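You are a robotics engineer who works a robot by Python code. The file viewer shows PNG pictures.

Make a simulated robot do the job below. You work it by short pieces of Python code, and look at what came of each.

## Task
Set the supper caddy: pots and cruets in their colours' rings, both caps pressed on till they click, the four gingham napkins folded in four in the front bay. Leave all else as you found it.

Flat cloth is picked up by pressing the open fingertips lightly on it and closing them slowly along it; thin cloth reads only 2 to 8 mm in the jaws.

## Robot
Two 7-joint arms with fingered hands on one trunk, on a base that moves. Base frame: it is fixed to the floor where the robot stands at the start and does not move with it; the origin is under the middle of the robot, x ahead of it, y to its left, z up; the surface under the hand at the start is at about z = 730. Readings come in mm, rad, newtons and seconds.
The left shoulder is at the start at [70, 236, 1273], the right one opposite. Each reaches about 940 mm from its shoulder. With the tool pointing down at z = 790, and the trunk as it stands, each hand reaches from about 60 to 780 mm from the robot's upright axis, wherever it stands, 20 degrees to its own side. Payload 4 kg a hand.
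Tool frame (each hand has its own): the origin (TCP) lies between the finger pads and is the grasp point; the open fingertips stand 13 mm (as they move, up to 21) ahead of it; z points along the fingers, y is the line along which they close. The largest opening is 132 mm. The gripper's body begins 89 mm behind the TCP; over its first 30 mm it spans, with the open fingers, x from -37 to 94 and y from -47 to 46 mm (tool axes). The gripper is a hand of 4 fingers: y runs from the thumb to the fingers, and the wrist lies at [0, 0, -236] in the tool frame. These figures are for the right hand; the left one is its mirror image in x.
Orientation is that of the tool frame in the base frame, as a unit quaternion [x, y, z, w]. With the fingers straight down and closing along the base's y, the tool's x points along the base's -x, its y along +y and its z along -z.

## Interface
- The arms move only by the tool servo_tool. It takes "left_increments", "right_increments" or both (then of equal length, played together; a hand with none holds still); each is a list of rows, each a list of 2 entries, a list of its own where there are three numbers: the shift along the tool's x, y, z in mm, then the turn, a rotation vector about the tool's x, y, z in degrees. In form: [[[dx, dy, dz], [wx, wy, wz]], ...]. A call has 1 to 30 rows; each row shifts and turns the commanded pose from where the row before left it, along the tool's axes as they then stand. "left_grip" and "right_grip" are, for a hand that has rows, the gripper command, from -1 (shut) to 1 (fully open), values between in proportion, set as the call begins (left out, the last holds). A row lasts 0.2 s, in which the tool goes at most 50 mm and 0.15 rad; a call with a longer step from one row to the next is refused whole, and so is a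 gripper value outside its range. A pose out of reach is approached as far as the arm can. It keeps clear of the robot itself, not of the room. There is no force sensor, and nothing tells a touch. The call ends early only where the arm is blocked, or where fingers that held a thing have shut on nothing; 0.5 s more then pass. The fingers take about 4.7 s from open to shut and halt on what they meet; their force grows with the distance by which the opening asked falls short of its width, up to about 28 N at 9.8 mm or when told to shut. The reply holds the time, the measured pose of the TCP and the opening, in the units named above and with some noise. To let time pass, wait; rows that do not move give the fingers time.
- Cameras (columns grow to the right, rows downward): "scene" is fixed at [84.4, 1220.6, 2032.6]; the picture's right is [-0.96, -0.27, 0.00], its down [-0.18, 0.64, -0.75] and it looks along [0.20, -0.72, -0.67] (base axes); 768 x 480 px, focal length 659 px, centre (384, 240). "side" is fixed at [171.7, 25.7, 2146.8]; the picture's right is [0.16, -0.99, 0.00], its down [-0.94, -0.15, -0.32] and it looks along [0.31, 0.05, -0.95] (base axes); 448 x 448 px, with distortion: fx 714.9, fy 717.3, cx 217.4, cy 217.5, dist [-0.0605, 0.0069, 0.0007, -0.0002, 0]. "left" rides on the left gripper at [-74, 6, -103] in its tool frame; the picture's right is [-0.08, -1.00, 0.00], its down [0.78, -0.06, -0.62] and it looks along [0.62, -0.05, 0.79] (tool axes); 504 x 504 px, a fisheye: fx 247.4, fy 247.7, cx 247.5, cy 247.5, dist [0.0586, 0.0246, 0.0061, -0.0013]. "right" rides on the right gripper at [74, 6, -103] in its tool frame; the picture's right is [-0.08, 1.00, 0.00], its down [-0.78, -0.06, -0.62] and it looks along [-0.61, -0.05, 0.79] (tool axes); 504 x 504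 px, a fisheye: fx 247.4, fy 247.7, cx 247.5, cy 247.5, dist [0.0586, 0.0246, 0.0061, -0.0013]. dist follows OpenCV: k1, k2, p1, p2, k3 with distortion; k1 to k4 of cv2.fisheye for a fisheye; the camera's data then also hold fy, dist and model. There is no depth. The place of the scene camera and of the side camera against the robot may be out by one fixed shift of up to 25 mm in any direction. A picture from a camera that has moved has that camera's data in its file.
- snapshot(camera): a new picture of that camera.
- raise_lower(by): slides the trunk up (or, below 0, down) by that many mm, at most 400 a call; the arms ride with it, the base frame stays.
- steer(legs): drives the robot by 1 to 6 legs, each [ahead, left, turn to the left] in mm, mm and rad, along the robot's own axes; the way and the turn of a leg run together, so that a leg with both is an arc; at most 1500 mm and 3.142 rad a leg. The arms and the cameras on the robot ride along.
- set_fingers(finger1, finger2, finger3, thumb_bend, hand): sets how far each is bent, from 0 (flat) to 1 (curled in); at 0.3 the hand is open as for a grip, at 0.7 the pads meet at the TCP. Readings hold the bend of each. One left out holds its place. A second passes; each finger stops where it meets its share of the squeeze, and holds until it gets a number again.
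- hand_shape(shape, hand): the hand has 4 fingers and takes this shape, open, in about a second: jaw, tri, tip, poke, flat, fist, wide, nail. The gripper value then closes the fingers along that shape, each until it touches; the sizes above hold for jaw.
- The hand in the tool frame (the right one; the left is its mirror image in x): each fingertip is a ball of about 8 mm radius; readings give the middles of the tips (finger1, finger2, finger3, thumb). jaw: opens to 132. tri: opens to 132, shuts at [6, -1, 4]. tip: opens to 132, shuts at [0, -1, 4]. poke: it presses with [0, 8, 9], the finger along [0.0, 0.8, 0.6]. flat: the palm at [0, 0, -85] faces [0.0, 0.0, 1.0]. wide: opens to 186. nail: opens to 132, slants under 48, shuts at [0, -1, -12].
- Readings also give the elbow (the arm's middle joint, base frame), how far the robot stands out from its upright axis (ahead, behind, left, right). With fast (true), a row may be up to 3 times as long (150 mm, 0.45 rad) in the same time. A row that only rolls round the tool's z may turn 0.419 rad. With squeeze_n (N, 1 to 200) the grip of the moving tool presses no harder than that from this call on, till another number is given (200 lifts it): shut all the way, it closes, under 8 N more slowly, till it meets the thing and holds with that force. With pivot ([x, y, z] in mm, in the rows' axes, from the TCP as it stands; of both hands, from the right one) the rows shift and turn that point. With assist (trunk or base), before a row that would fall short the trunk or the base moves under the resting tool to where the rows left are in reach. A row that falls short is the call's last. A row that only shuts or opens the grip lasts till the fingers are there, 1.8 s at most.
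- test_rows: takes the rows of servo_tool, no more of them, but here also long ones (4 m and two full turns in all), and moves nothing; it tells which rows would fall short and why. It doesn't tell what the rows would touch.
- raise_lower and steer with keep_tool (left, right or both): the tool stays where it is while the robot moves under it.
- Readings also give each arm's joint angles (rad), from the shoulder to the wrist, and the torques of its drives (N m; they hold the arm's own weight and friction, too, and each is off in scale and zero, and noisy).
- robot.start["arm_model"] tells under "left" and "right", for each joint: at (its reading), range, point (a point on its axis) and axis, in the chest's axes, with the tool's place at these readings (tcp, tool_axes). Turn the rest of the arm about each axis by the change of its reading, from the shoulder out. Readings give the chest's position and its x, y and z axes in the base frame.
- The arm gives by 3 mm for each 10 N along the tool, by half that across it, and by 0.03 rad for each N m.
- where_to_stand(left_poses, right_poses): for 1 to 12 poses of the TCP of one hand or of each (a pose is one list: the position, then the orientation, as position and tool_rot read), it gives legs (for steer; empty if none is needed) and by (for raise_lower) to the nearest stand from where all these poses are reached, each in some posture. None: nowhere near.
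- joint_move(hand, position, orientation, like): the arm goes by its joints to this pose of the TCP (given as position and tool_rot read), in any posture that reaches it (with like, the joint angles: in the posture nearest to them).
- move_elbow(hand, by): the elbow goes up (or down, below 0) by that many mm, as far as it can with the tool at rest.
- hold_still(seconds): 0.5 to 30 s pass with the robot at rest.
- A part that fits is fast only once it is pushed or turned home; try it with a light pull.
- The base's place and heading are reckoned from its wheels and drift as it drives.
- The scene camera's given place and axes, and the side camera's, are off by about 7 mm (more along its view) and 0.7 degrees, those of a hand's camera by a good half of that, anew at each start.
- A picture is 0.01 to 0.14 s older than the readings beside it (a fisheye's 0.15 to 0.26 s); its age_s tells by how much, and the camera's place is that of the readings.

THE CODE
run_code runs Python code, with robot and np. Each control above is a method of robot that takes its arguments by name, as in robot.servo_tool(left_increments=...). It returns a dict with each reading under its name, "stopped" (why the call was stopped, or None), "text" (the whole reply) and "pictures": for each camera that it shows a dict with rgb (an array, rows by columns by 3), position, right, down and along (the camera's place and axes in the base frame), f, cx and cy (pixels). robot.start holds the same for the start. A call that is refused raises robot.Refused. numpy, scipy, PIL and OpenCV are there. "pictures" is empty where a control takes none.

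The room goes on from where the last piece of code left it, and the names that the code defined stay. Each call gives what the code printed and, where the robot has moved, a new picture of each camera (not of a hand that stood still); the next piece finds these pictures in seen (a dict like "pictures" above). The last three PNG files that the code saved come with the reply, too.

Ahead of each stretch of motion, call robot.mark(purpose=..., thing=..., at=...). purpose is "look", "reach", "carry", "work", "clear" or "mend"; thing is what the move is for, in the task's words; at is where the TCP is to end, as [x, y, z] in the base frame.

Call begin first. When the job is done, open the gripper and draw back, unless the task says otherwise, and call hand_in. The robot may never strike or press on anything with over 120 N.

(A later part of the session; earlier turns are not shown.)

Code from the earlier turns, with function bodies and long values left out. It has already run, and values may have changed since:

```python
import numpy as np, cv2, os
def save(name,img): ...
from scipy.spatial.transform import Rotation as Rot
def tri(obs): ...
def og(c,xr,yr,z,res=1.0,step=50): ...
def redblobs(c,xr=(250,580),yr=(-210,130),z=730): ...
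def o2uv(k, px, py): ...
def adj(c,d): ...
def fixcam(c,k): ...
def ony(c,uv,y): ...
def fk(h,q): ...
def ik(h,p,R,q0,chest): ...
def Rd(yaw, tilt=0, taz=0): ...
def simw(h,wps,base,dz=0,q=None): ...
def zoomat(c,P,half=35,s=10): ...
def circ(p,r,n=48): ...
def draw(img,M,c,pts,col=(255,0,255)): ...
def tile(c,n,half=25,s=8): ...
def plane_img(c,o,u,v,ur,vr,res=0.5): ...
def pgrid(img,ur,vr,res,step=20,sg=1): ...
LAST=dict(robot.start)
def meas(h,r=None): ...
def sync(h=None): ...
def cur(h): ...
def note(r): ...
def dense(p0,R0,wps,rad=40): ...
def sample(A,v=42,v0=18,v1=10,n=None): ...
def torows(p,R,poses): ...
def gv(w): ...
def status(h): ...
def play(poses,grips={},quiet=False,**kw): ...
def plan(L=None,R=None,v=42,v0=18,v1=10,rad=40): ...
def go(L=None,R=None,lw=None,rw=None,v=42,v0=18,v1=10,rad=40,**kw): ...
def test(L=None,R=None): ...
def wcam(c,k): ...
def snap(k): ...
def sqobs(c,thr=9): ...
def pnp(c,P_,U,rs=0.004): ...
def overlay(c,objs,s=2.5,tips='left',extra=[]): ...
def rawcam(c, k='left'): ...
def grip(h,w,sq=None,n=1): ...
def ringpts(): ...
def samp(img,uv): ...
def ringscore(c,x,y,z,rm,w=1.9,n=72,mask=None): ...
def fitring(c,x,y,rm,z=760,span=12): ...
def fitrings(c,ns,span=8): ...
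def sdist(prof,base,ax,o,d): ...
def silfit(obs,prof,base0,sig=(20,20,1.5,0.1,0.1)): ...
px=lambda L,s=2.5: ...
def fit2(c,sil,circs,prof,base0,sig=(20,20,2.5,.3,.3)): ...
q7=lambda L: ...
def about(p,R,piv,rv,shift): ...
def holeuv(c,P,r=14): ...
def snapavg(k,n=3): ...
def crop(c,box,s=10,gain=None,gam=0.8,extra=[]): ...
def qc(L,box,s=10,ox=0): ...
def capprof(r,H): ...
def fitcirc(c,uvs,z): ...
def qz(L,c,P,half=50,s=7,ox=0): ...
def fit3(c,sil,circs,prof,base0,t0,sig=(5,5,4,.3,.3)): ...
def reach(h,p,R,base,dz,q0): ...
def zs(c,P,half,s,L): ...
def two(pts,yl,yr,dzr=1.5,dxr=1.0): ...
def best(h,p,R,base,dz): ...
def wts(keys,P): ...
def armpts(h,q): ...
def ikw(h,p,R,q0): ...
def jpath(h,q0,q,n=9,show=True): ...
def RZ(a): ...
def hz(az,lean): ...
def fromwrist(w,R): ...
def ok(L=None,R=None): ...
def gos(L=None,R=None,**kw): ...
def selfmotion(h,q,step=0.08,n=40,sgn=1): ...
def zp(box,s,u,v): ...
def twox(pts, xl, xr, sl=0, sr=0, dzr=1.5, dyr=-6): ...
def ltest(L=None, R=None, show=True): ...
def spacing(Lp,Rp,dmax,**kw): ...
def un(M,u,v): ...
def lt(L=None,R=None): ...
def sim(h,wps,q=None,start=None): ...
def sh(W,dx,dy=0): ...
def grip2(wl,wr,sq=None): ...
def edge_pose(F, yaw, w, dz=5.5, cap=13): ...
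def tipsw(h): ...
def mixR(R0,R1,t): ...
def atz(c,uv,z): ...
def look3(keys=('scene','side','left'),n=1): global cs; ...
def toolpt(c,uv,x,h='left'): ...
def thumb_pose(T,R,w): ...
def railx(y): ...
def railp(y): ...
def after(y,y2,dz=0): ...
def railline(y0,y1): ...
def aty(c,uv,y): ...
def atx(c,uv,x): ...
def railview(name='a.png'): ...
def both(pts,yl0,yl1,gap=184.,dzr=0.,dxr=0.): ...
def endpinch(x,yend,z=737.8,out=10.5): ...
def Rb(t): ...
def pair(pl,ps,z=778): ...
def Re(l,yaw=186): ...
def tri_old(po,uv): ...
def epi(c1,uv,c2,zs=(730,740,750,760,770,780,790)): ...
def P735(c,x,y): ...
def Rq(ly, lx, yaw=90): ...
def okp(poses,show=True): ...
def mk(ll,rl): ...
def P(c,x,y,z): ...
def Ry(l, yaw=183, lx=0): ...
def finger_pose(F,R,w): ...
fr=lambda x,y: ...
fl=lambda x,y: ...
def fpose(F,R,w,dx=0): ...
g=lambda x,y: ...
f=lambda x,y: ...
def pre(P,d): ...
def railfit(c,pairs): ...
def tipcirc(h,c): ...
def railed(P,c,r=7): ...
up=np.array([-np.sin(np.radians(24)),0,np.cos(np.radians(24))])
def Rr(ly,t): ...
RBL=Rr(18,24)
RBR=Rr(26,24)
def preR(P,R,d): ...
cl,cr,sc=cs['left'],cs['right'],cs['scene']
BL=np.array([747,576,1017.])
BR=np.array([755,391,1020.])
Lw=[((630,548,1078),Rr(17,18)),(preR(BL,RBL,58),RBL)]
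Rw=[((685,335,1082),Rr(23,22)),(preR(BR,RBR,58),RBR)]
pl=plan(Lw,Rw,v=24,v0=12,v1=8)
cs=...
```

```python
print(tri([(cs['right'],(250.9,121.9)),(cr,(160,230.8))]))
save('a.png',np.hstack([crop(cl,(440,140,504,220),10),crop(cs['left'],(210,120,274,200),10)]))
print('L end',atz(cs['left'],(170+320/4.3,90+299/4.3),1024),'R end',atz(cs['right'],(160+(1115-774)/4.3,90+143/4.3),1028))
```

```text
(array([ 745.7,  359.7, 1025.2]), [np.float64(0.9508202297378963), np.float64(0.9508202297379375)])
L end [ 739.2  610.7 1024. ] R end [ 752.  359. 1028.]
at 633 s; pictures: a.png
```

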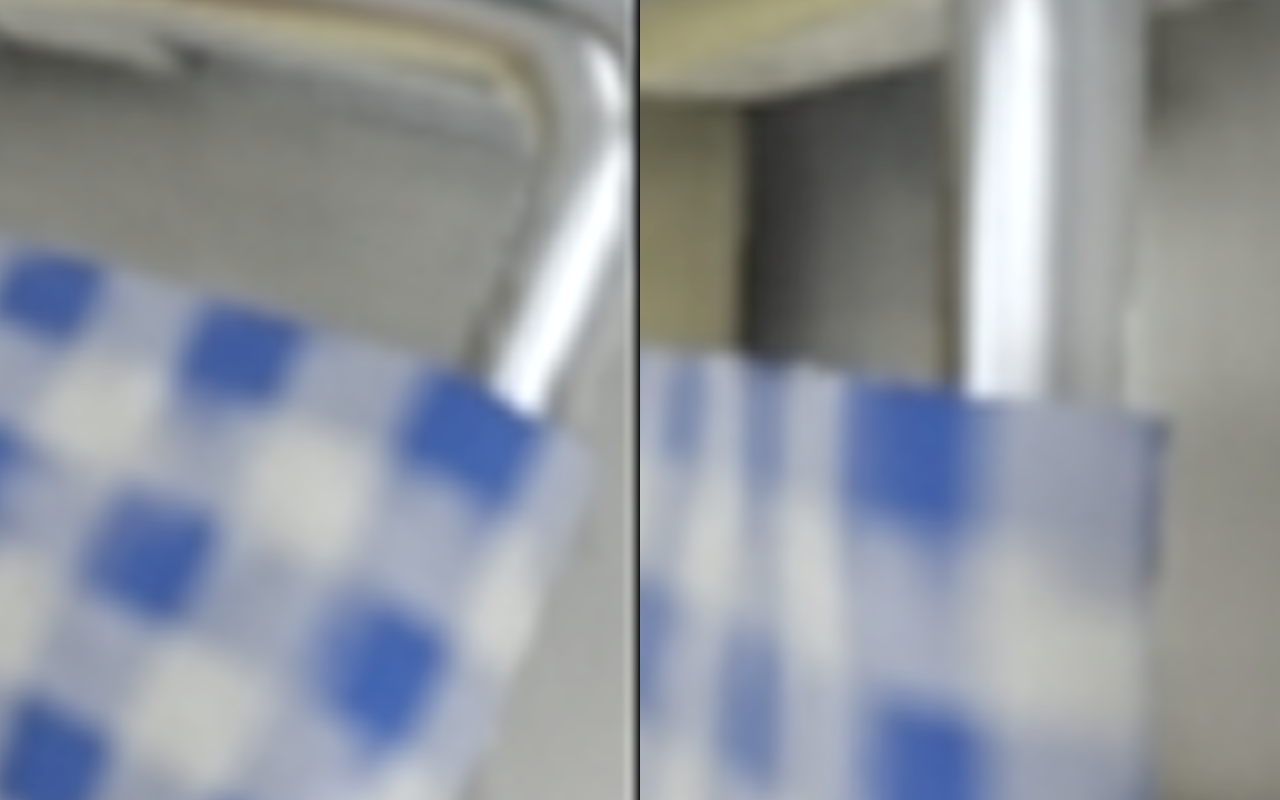

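```python
pb=tri([(cl,(494.8,182.5)),(cs['left'],(244.5,160))]); print(pb)
BL=np.array([747,578,1017.]); BR=np.array([758,391,1021.5])
def arc(a,r): return BR+r*np.array([np.sin(np.radians(a)),0,np.cos(np.radians(a))])
def tp(T): return (np.array(T)-RBR@np.array([0,-28.0,4.0]),RBR)
Rw=[(preR(BR,RBR,44)+3*RBR[:,1],RBR),(preR(BR,RBR,29)+7*RBR[:,1],RBR),(preR(BR,RBR,17)+9*RBR[:,1],RBR),tp(arc(46,21)),tp(arc(54,17.5))]
Lw=[(preR(BL,RBL,d),RBL) for d in (42,26,13,5,0)]
robot.mark(purpose='reach',thing='blue napkin',at=Lw[-1][0].round().tolist())
play({'left':Lw,'right':Rw},{'left':gv(38),'right':gv(38)})
cs=look3(('left','right'),3)
save('a.png',np.hstack([crop(cs['left'],(170,90,350,330),4.3,extra=tipcirc('left',cs['left'])+railed(BL,cs['left'])),crop(cs['right'],(160,90,340,330),4.3)]))
tipsw('left');tipsw('right')
```

```text
(array([ 739.6,  610.2, 1023.3]), [np.float64(0.22356215215338446), np.float64(0.22356215215336223)])
left at [ 745.4  576.  1020.7] off cmd [ 0.1 -0.6 -0.2] ang 0.2 w 37.6 bend [0.01, 0.59, 0.01, 0.58] q [1.78, 0.61, -2.14, 1.31, -1.08, -0.23, -0.79] elb [391.0, 620.0, 1399.0] t 634.7
right at [ 745.5  390.  1024.1] off cmd [0.4 0.8 0.4] ang 0.2 w 36.8 bend [0.0, 0.59, 0.03, 0.59] q [1.58, -0.15, -1.93, 0.85, -0.69, 0.12, -0.52] elb [433.0, 54.0, 1347.0] t 634.7
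tool [-0.4 27.7  4.9] [ -0.1 -28.4   3.3] world F [ 722.   577.9 1005.3] T [ 772.6  577.1 1029.4]
tool [-0.2 26.8  4.7] [  0.2 -28.1   4.2] world F [ 722.7  392.3 1009.5] T [ 772.8  391.7 1031.9]
at 635 s; pictures: scene, right, left, side, a.png
```

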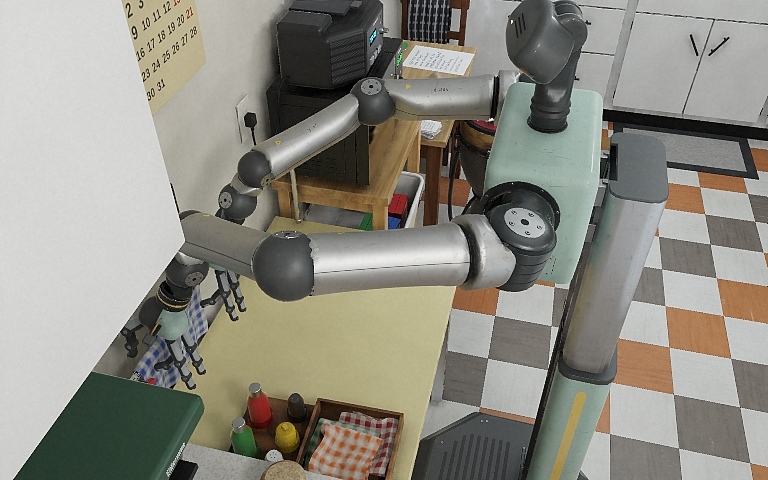

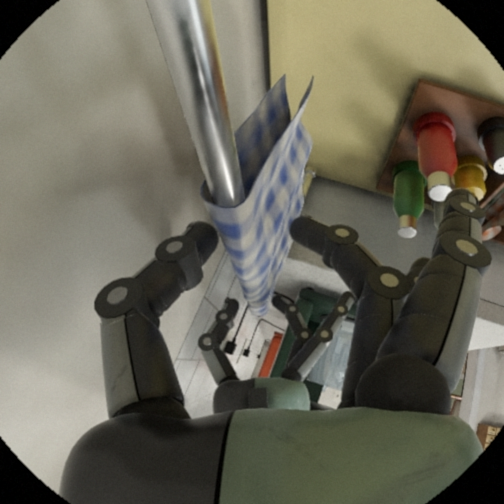

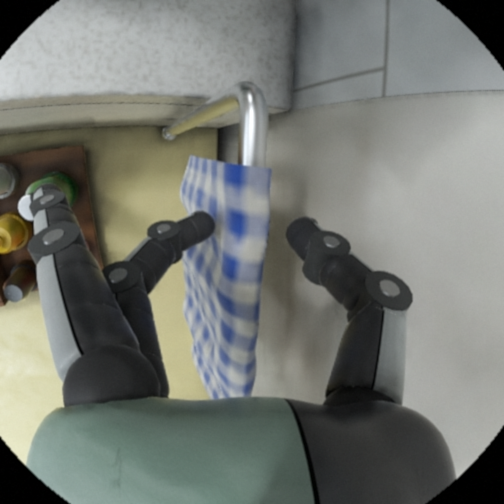

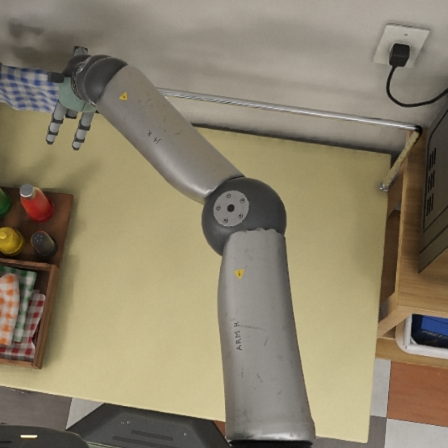

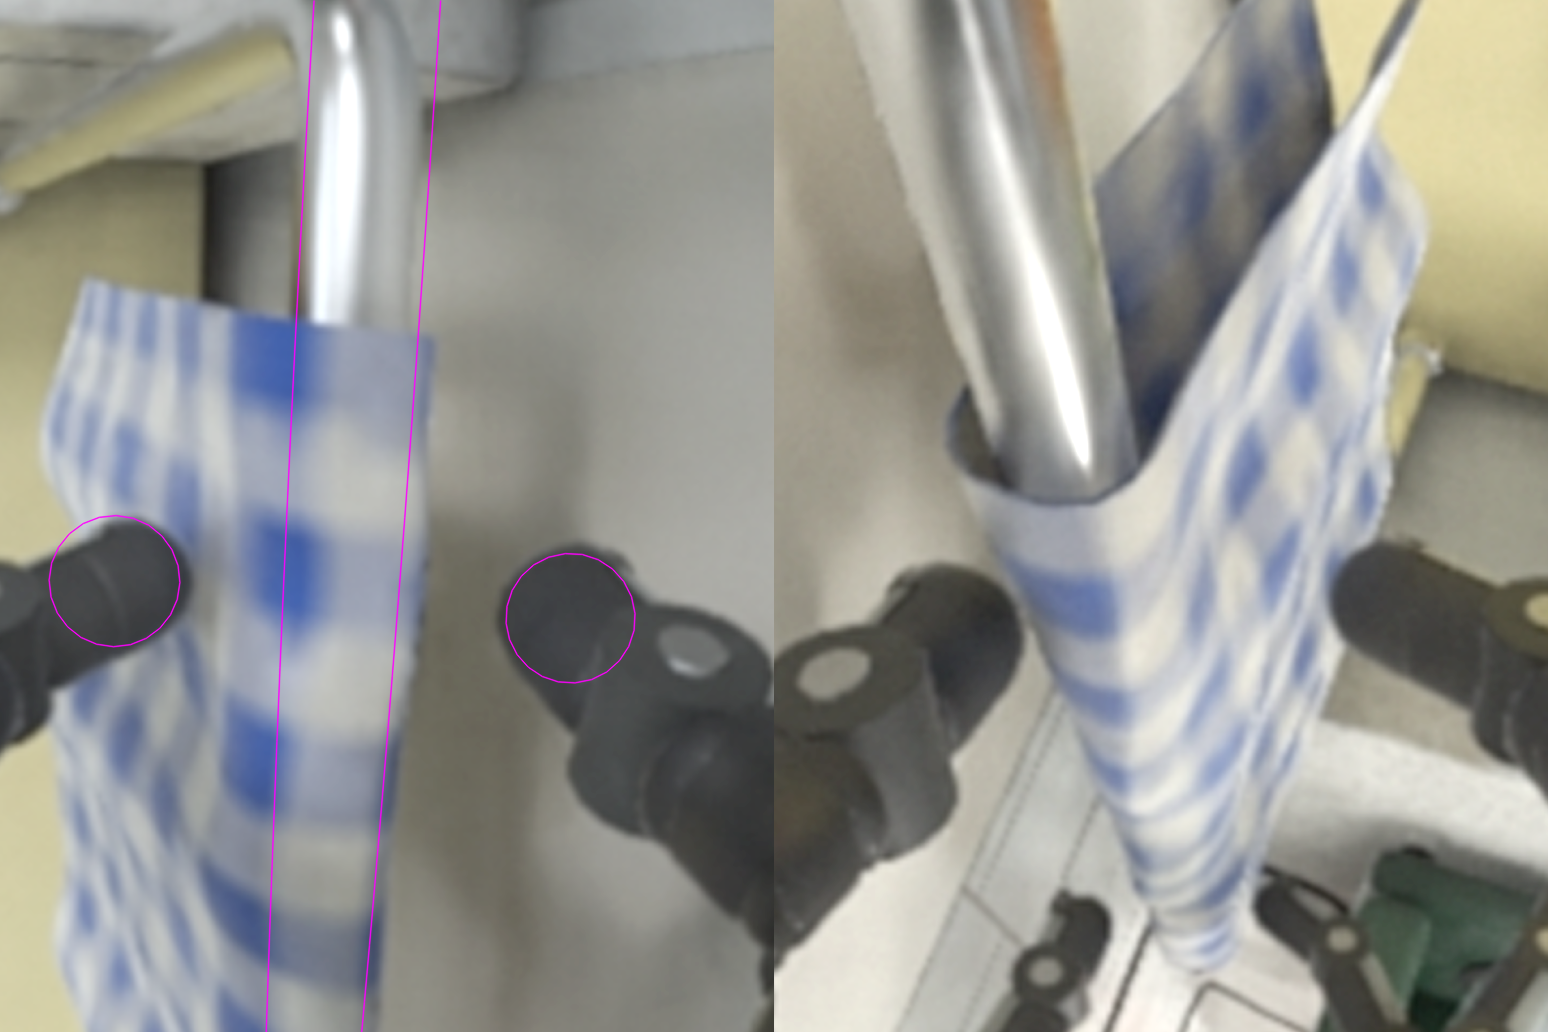

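```python
Rw=[tp(arc(a,r)) for a,r in [(55,15.2),(56,15.0),(66,15.1),(75,15.1),(84,15.1)]]
robot.mark(purpose='work',thing='blue napkin',at=Rw[-1][0].round().tolist())
play({'left':[cur('left')]*5,'right':Rw},{'left':-1},squeeze_n=9)
cs=look3(('left','right','side'),3)
save('a.png',np.hstack([crop(cs['left'],(170,90,350,330),4.3),crop(cs['right'],(160,60,340,300),4.3)]))
tipsw('left');tipsw('right')
```

```text
left at [ 745.4  575.8 1021.6] off cmd [ 0.1 -0.8  0.7] ang 0.1 w 7.2 bend [0.01, 0.65, 0.01, 0.68] q [1.78, 0.61, -2.14, 1.31, -1.08, -0.23, -0.79] elb [391.0, 620.0, 1400.0] t 636.2
right at [ 745.9  389.2 1015.1] off cmd [-0.1 -0.   0.1] ang 0.2 w 37.2 bend [0.0, 0.59, 0.02, 0.59] q [1.57, -0.16, -1.94, 0.83, -0.68, 0.12, -0.53] elb [433.0, 56.0, 1341.0] t 636.2
tool [ 0.3 16.6  7.2] [  0.5 -14.1   4.5] world F [ 733.1  577.7 1008.5] T [ 760.1  576.7 1023.3]
tool [-0.2 26.8  4.7] [  0.3 -29.3   3.4] world F [ 723.1  391.5 1000.5] T [ 774.   390.4 1024. ]
at 637 s; pictures: scene, right, left, side, a.png
```

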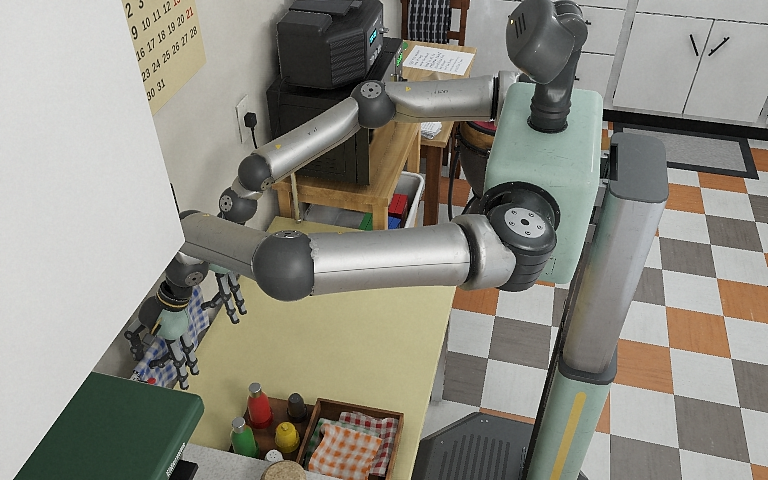

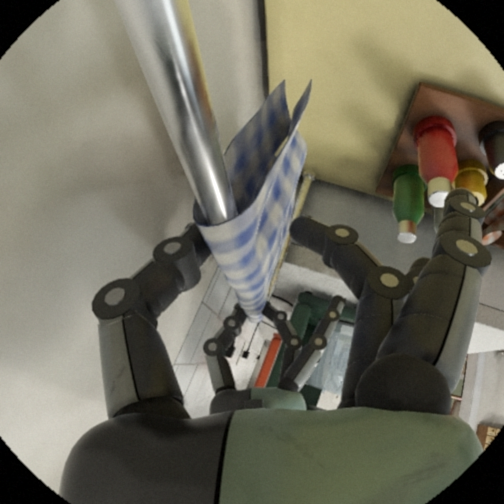

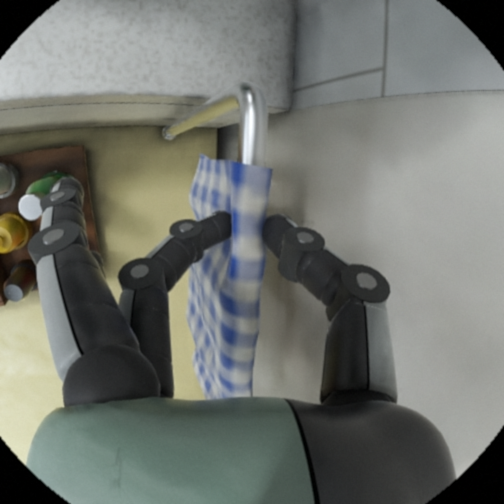

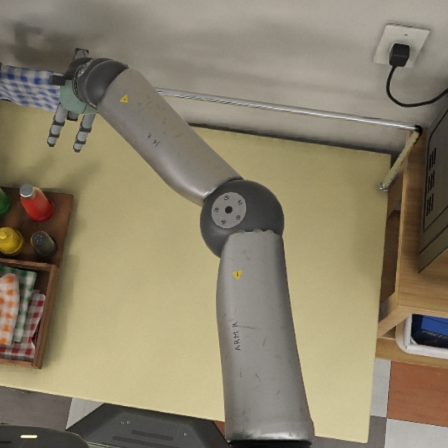

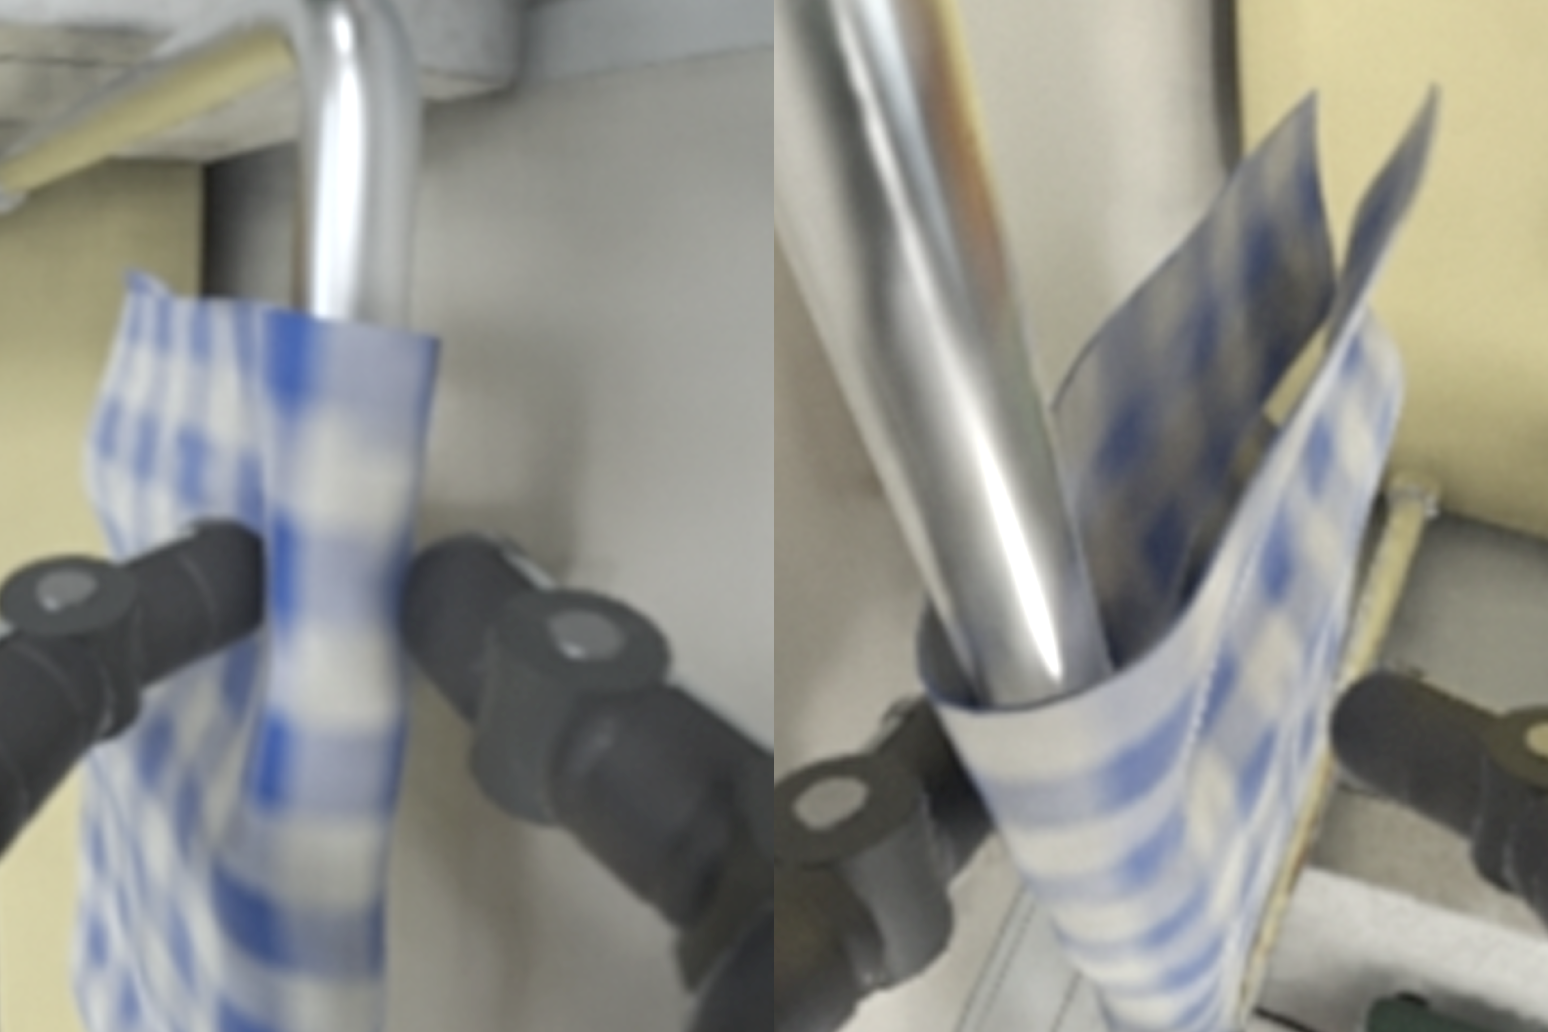

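```python
p0=cur('right')[0]; yb=RBR[:,1]
BR=np.array([757.5,391,1021.])
play({'right':[(p0+np.array([4,0,2.0]),RBR),(preR(BR,RBR,0)+3*yb,RBR),(preR(BR,RBR,0),RBR)]})
r=grip('right',0,9)
cs=look3(('left','right'),3)
save('a.png',np.hstack([crop(cs['left'],(170,90,350,330),4.3),crop(cs['right'],(160,60,340,300),4.3)]))
tipsw('left');tipsw('right')
```

```text
right at [ 756.7  389.6 1025.2] off cmd [0.8 0.6 0.5] ang 0.2 w 36.8 bend [0.0, 0.59, 0.02, 0.59] q [1.58, -0.18, -1.95, 0.76, -0.69, 0.17, -0.55] elb [430.0, 65.0, 1344.0] t 638.2
right grip -> 7.2 [0.12, 0.64, 0.14, 0.68] None t 640.7
tool [ 0.3 16.6  7.2] [ -0.2 -13.9   4.3] world F [ 733.2  577.8 1008.2] T [ 759.8  577.4 1023.3]
tool [-0.5 16.4  7.7] [  0.1 -14.5   3.8] world F [ 744.7  393.6 1012.9] T [ 771.6  391.3 1028.4]
at 641 s; pictures: scene, right, side, a.png
```

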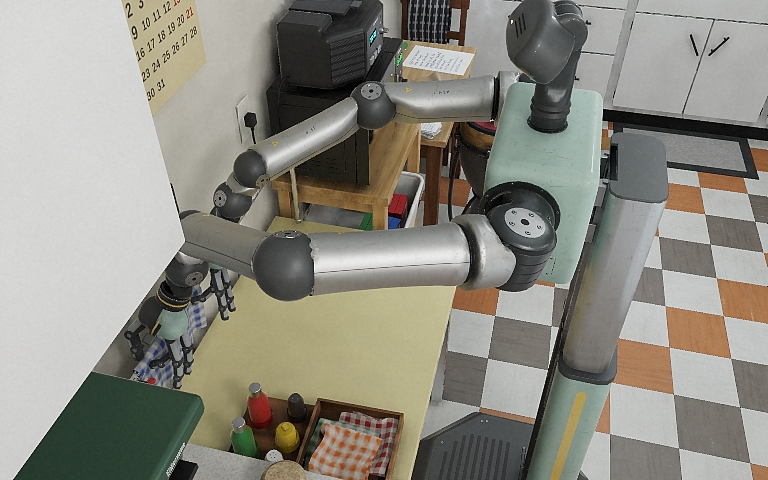

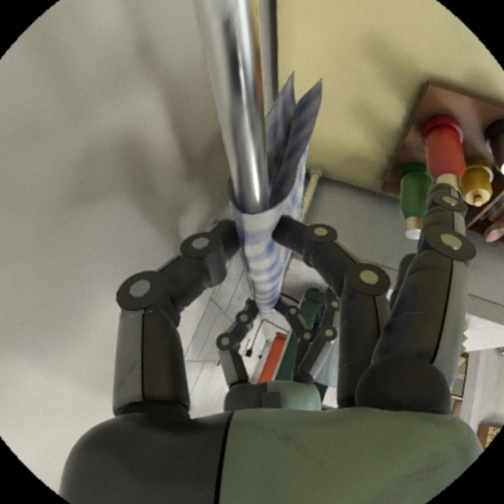

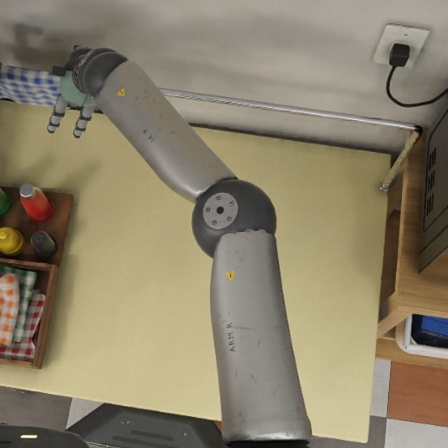

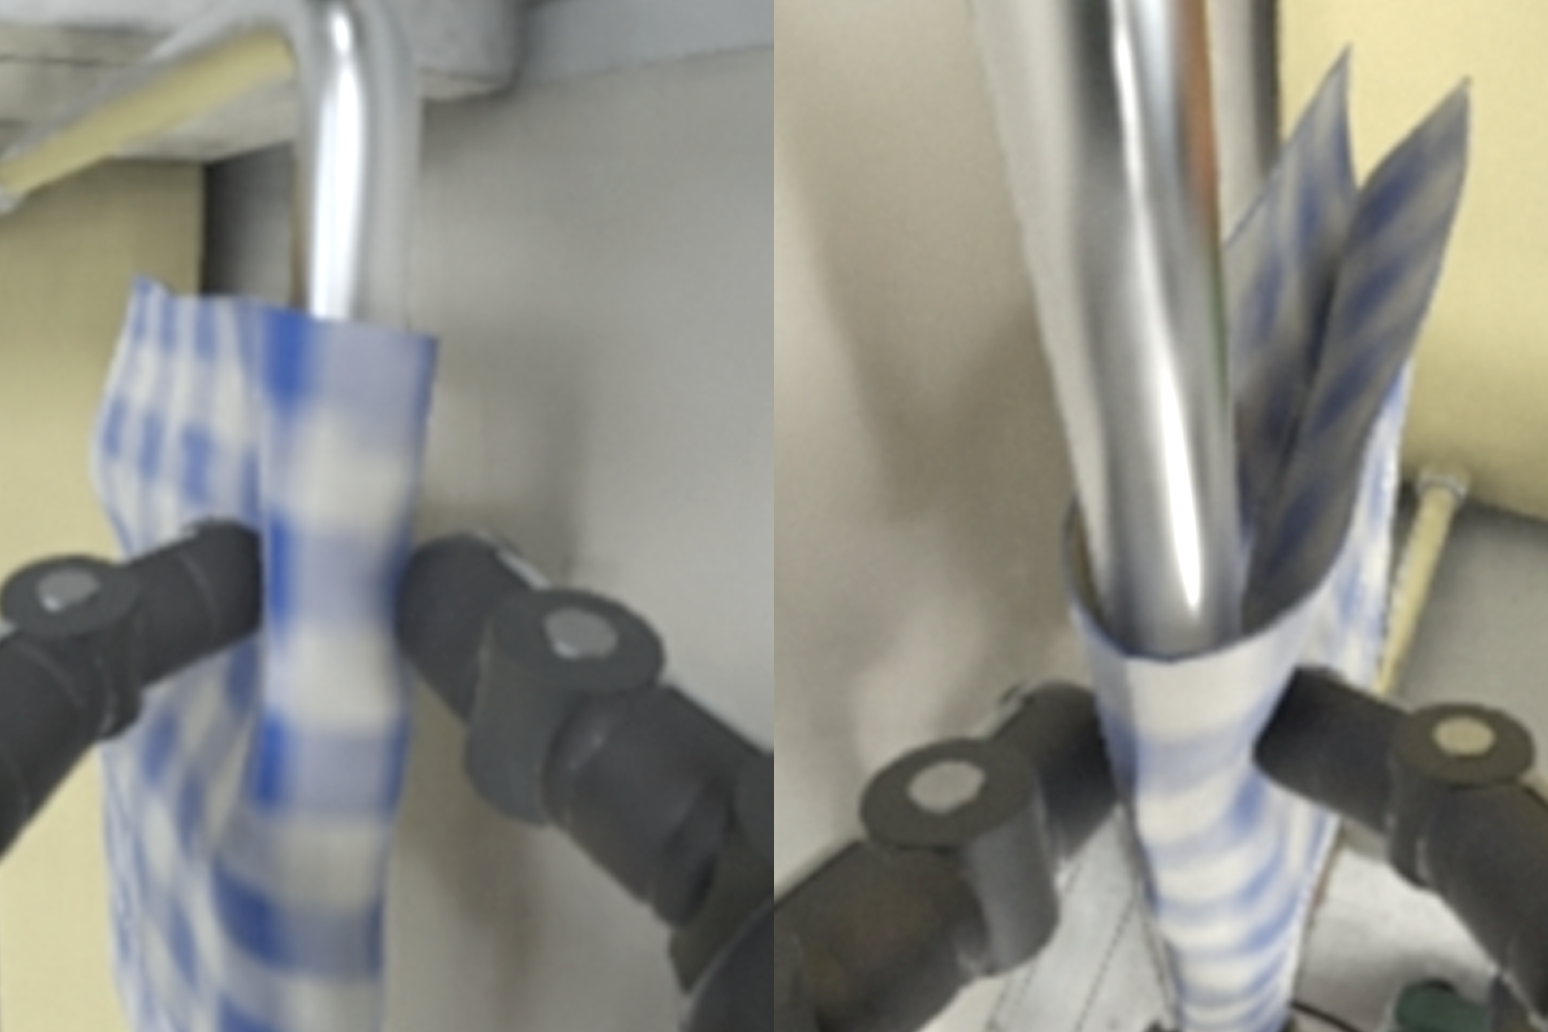

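```python
pL=cur('left')[0]; pR=cur('right')[0]
ds=[3.5,7,10,12.5,15,17,19,21,23.5,26.5,30]
robot.mark(purpose='carry',thing='blue napkin',at=(pL+up*30).round().tolist())
play({'left':[(pL+up*d,RBL) for d in ds],'right':[(pR+up*d,RBR) for d in ds]},{'left':-1,'right':-1},squeeze_n=14)
cs=look3(('left','right'),2)
save('a.png',np.hstack([crop(cs['left'],(170,90,350,330),4.3),crop(cs['right'],(160,60,340,300),4.3)])); tipsw('left'); tipsw('right')
```

```text
left at [ 733.5  575.9 1048. ] off cmd [ 0.4 -0.7 -0.3] ang 0.2 w 4.0 bend [0.25, 0.71, 0.25, 0.69] q [1.84, 0.65, -2.13, 1.39, -1.13, -0.24, -0.77] elb [381.0, 632.0, 1415.0] t 643.4
right at [ 743.8  389.6 1052.6] off cmd [0.1 0.6 0.5] ang 0.3 w 4.8 bend [0.26, 0.7, 0.27, 0.69] q [1.63, -0.13, -1.9, 0.89, -0.73, 0.12, -0.51] elb [435.0, 47.0, 1364.0] t 643.4
tool [0.1 7.1 3.8] [ -0.7 -10.4   3. ] world F [ 728.5  577.  1041.8] T [ 744.1  577.5 1049.8]
tool [0.5 7.7 3.6] [ 0.  -9.2  2.3] world F [ 738.2  390.8 1046.3] T [ 753.1  390.6 1054.4]
at 644 s; pictures: scene, right, left, side, a.png
```

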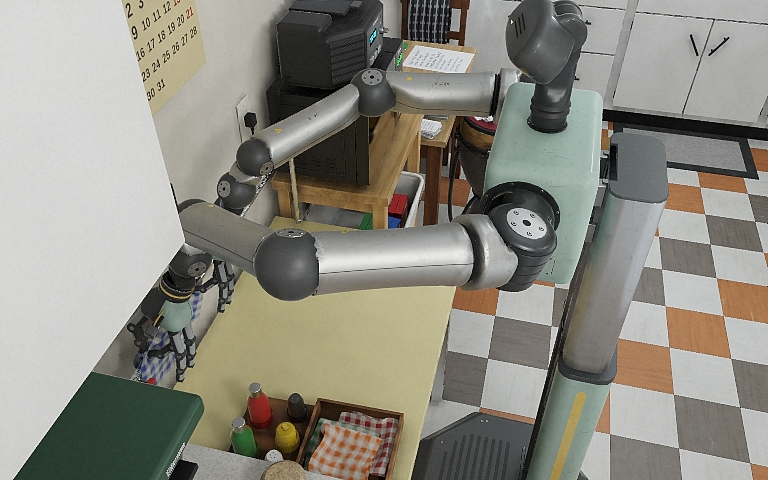

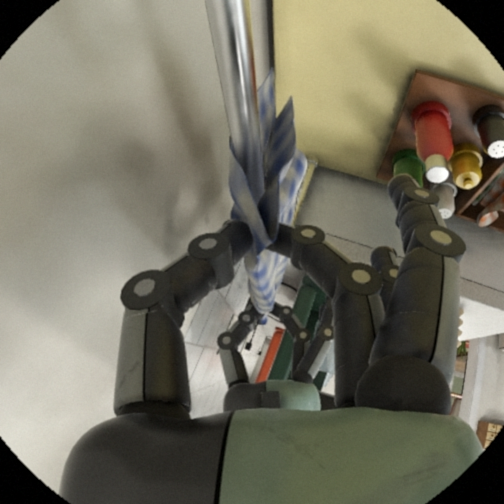

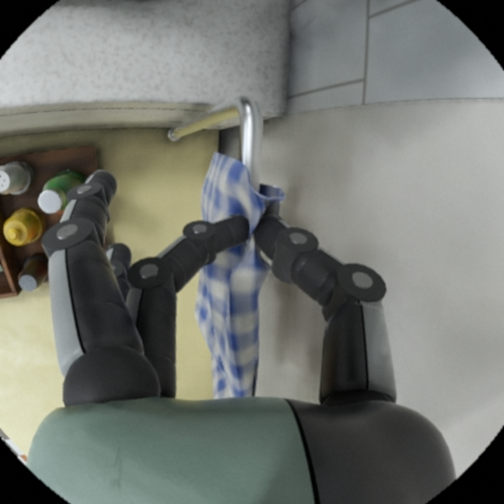

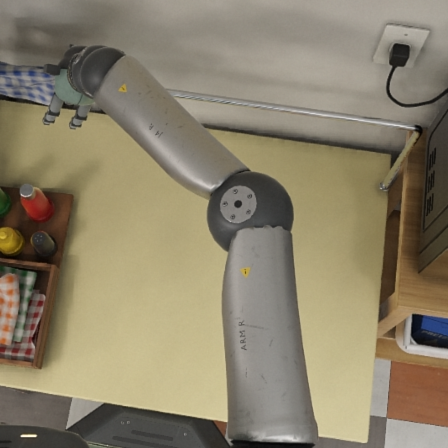

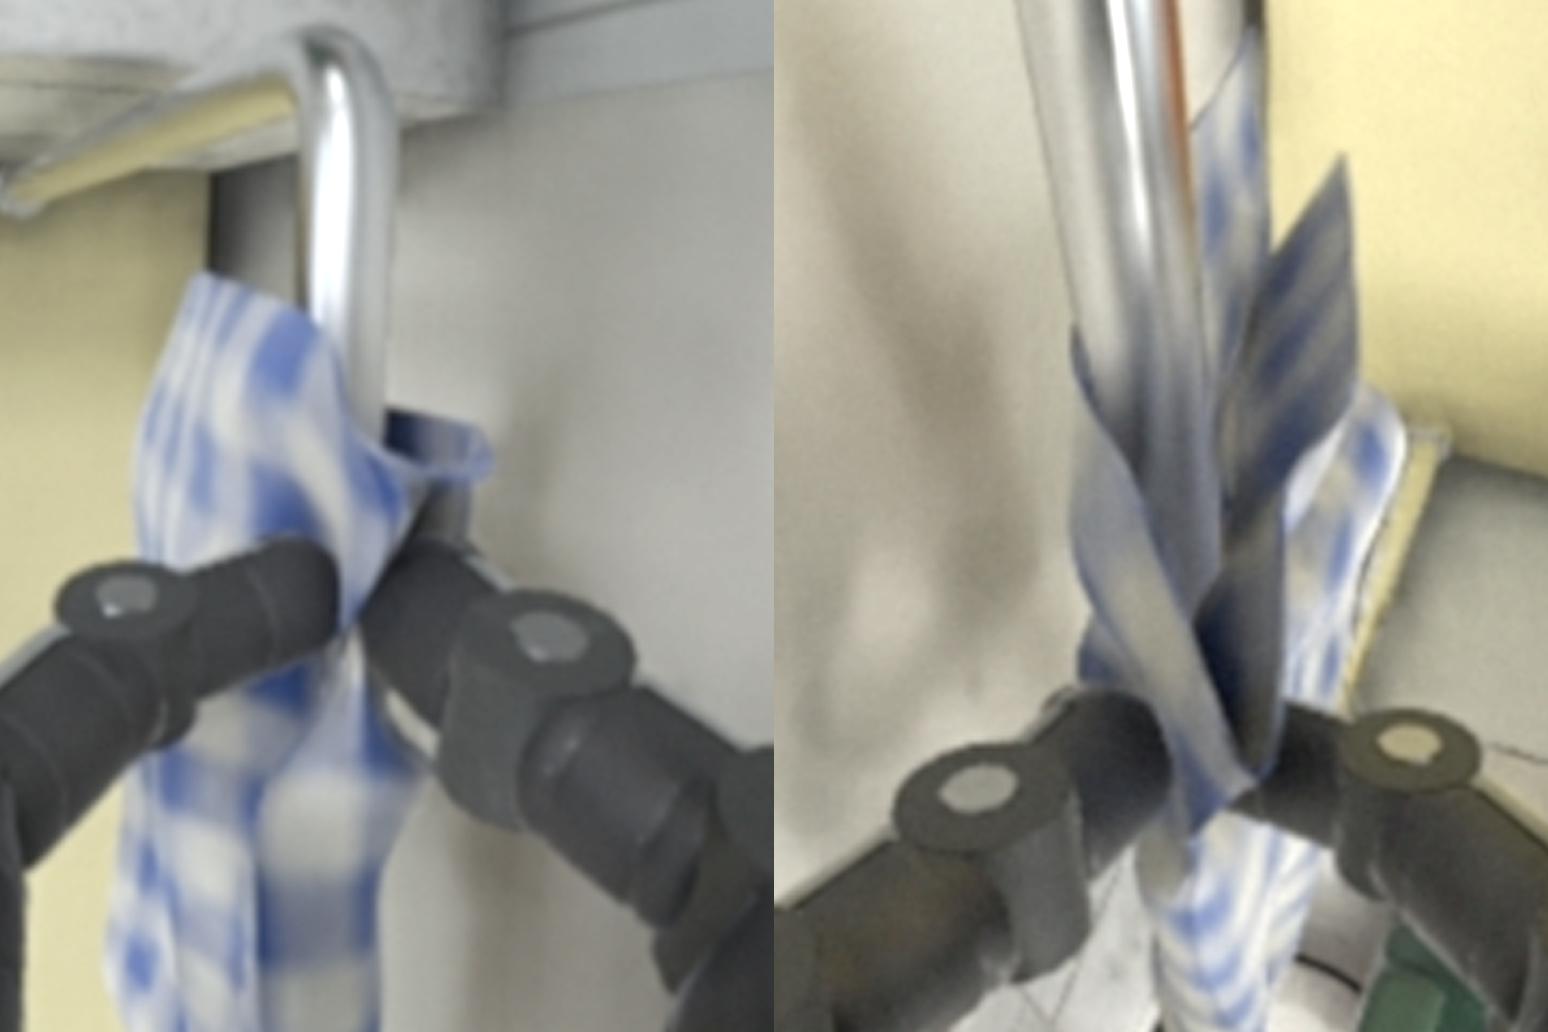

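```python
RL_=Rq(20,0); RR_=Rq(20,8)
wl=[((712,576,1105),RBL),((668,574,1138),Rr(18,21)),((585,572,1108),Rr(19,14)),((440,576,1015),Rr(20,6)),((330,584,950),RL_),((288,586,918),RL_)]
wr=[RBR,Rr(25,21),Rr(24,13),Rr(22,2),Rq(21,6),RR_]
Lw=[(np.array(p,float),R) for p,R in wl]; Rw=[(np.array(p,float)+[9,-186,5],R) for (p,_),R in zip(wl,wr)]
pl=plan(Lw,Rw,v=34,v0=14,v1=8)
if okp(pl):
    robot.mark(purpose='carry',thing='blue napkin',at=[288,586,918])
    play(pl)
    cs=look3(('left','right','scene'),2)
    save('a.png',crop(cs['scene'],(260,300,460,480),4.5))
    save('b.png',np.hstack([crop(cs['left'],(150,60,370,380),3),crop(cs['right'],(150,60,370,380),3)]))
```

```text
left at [288.  586.  918.6] off cmd [0.  0.  0.6] ang 0.2 w 3.2 bend [0.27, 0.71, 0.26, 0.69] q [1.75, 0.98, -2.5, 2.45, -1.34, -0.57, -0.1] elb [305.0, 721.0, 1365.0] t 648.2
right at [296.7 400.  922.5] off cmd [-0.3  0.  -0.5] ang 0.4 w 5.2 bend [0.26, 0.7, 0.27, 0.69] q [1.39, -0.11, -1.87, 1.82, -0.95, -0.22, 0.26] elb [429.0, 40.0, 1283.0] t 648.2
at 649 s; pictures: scene, right, left, side, a.png, b.png
```

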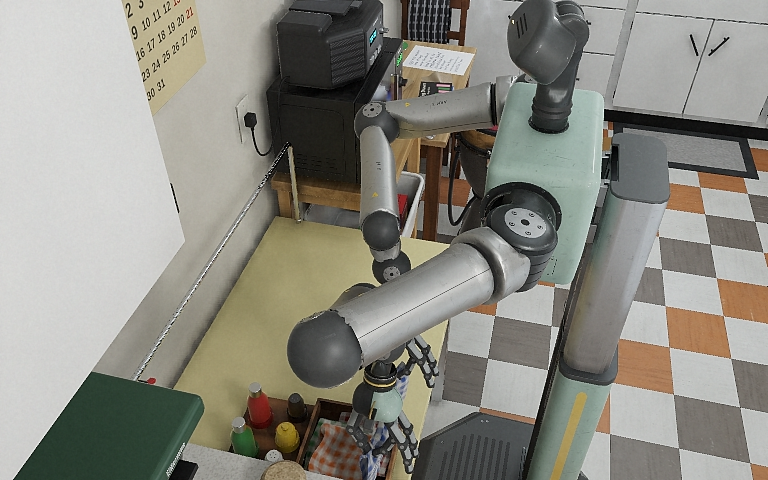

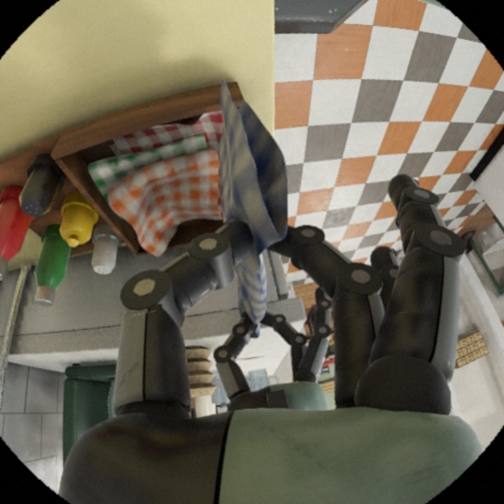

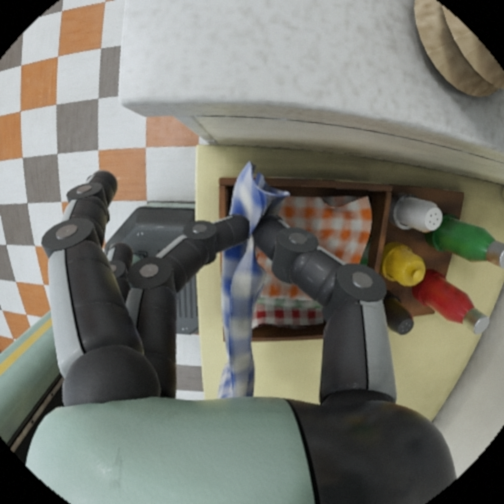

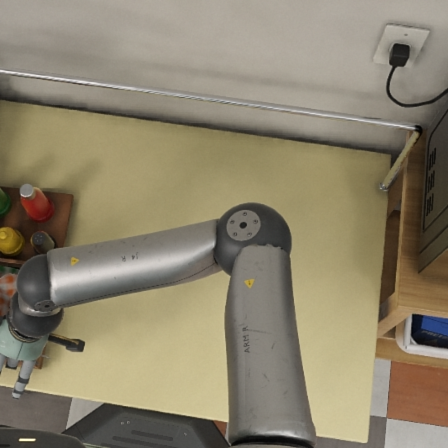

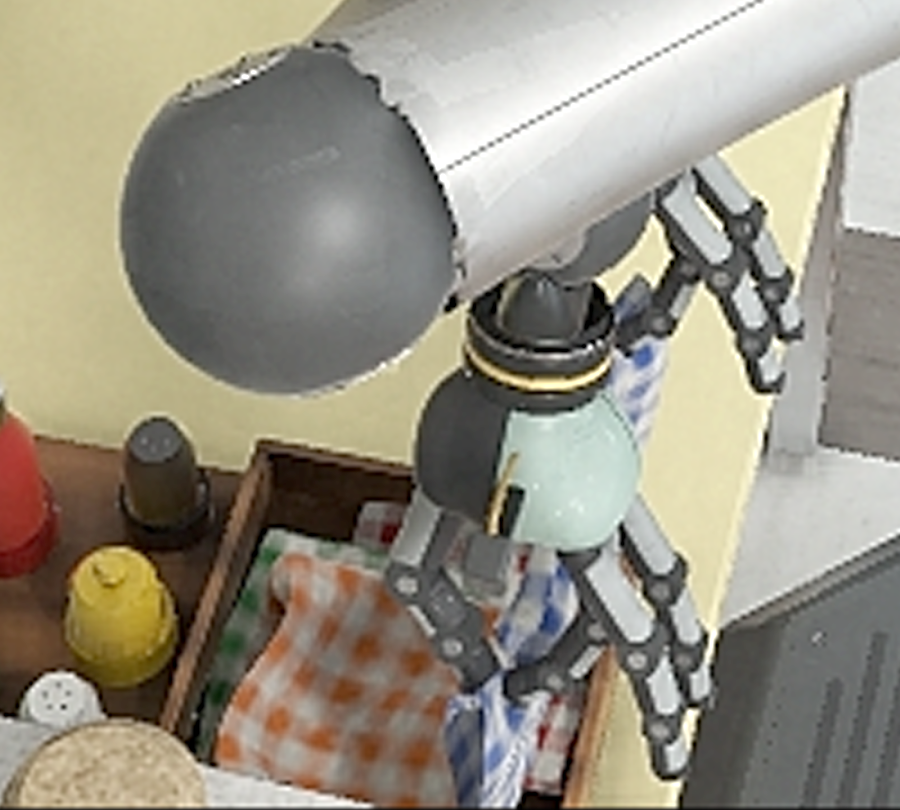

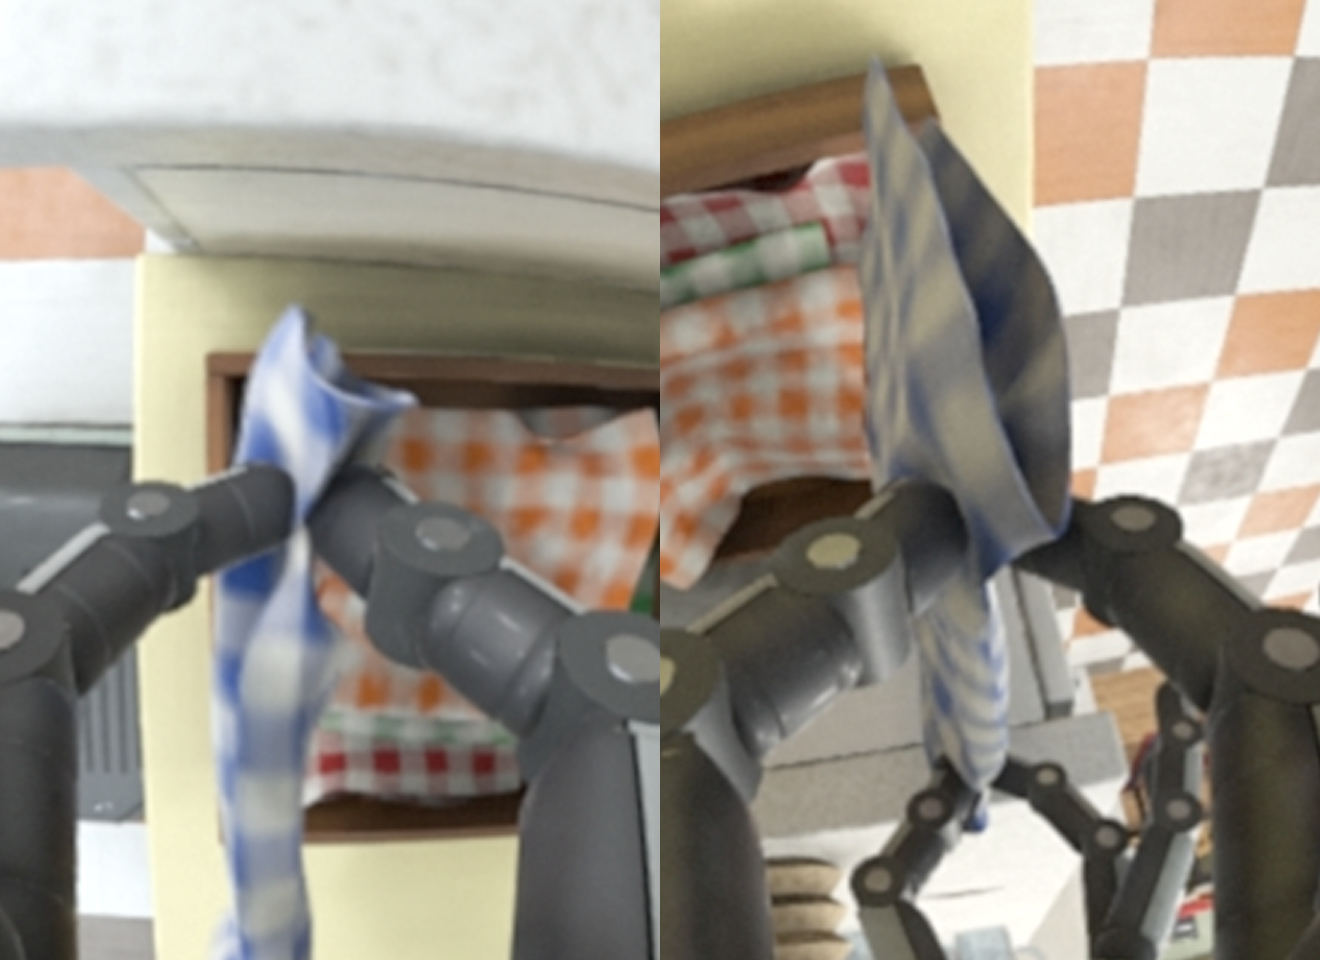

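```python
cr,cl=cs['right'],cs['left']; sd=snapavg('side',3)
for z in (795,805,815): print(z,atz(cr,(221.7,79),z).round(),atz(cr,(240,99),z).round(),atz(cl,(249,161),z).round())
save('a.png',crop(sd,(0,310,100,400),9))
save('b.png',crop(cl,(200,330,290,410),9))
```

```text
795 [295. 367. 795.] [282. 386. 795.] [288. 627. 795.]
805 [295. 363. 805.] [283. 382. 805.] [288. 627. 805.]
815 [296. 360. 815.] [284. 377. 815.] [288. 626. 815.]
at 649 s; pictures: a.png, b.png
```

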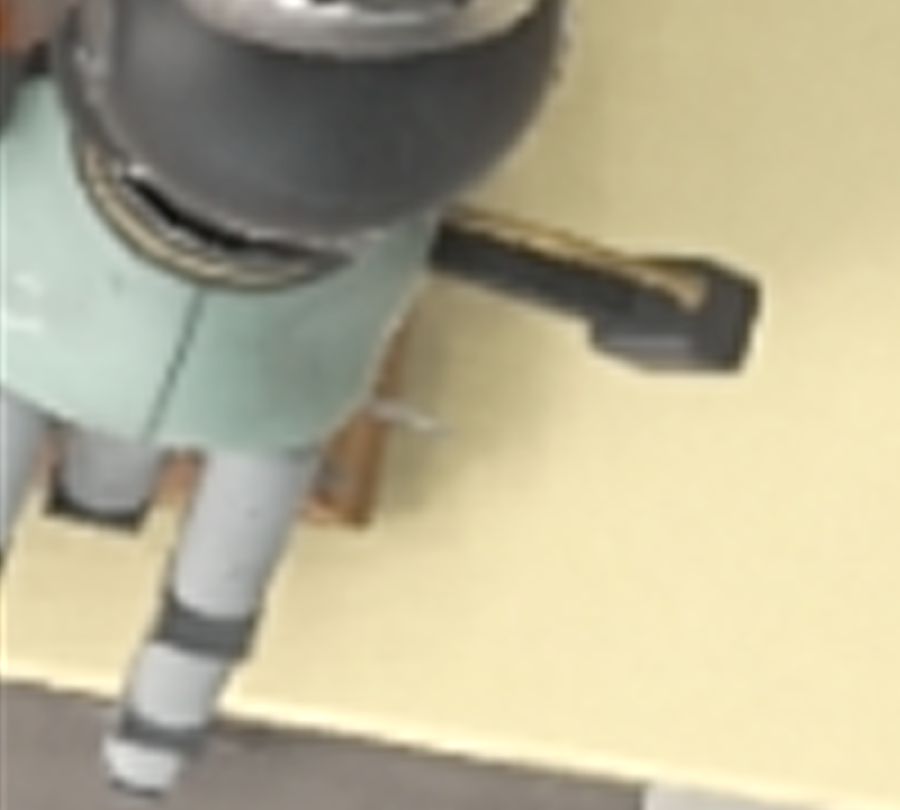

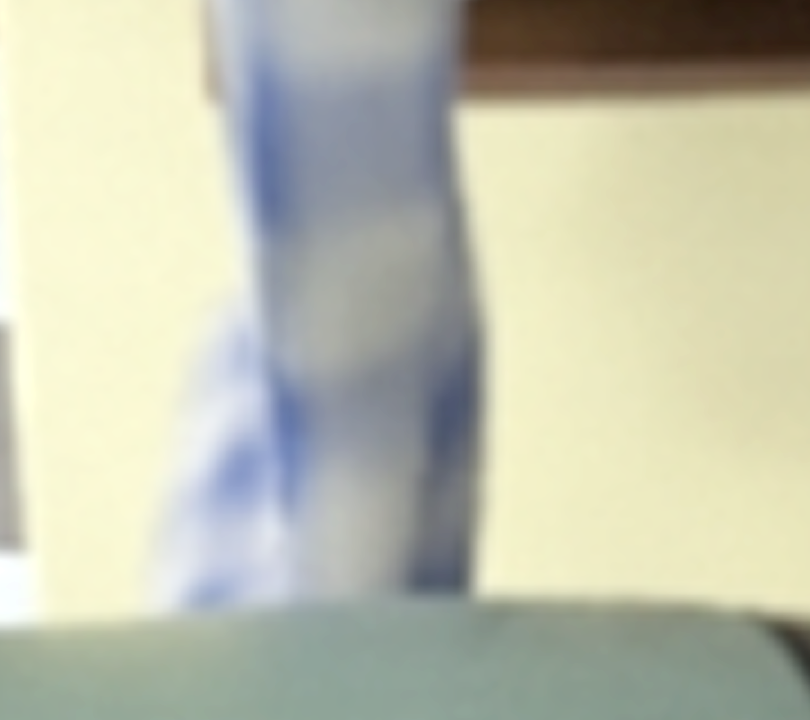

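```python
path=[(310,896,2),(333,884,1),(360,865,-1),(386,841,-4),(403,814,-8)]
Lw=[((x,585,z),RL_) for x,z,d in path]; Rw=[((x+7,400,z+d),RR_) for x,z,d in path]
pl=plan(Lw,Rw,v=15,v0=10,v1=7,rad=15)
if okp(pl):
    robot.mark(purpose='carry',thing='blue napkin',at=[403,585,814])
    play(pl)
    cs=look3(('left','right','scene'),2)
    save('a.png',crop(cs['scene'],(260,300,460,480),4.5))
    save('b.png',np.hstack([crop(cs['left'],(30,90,330,410),2.6),crop(cs['right'],(170,60,470,380),2.6)]))
```

```text
left at [403.3 584.1 814.3] off cmd [ 0.3 -0.9  0.3] ang 0.3 w 3.2 bend [0.27, 0.71, 0.26, 0.69] q [1.4, 0.86, -2.22, 1.89, -1.17, -0.52, -0.49] elb [332.0, 691.0, 1293.0] t 651.5
right at [409.9 400.2 806.3] off cmd [-0.1  0.2  0.3] ang 0.5 w 5.2 bend [0.26, 0.7, 0.27, 0.69] q [1.25, -0.14, -2.02, 1.28, -0.76, -0.01, -0.16] elb [412.0, 50.0, 1232.0] t 651.5
at 652 s; pictures: scene, right, left, side, a.png, b.png
```

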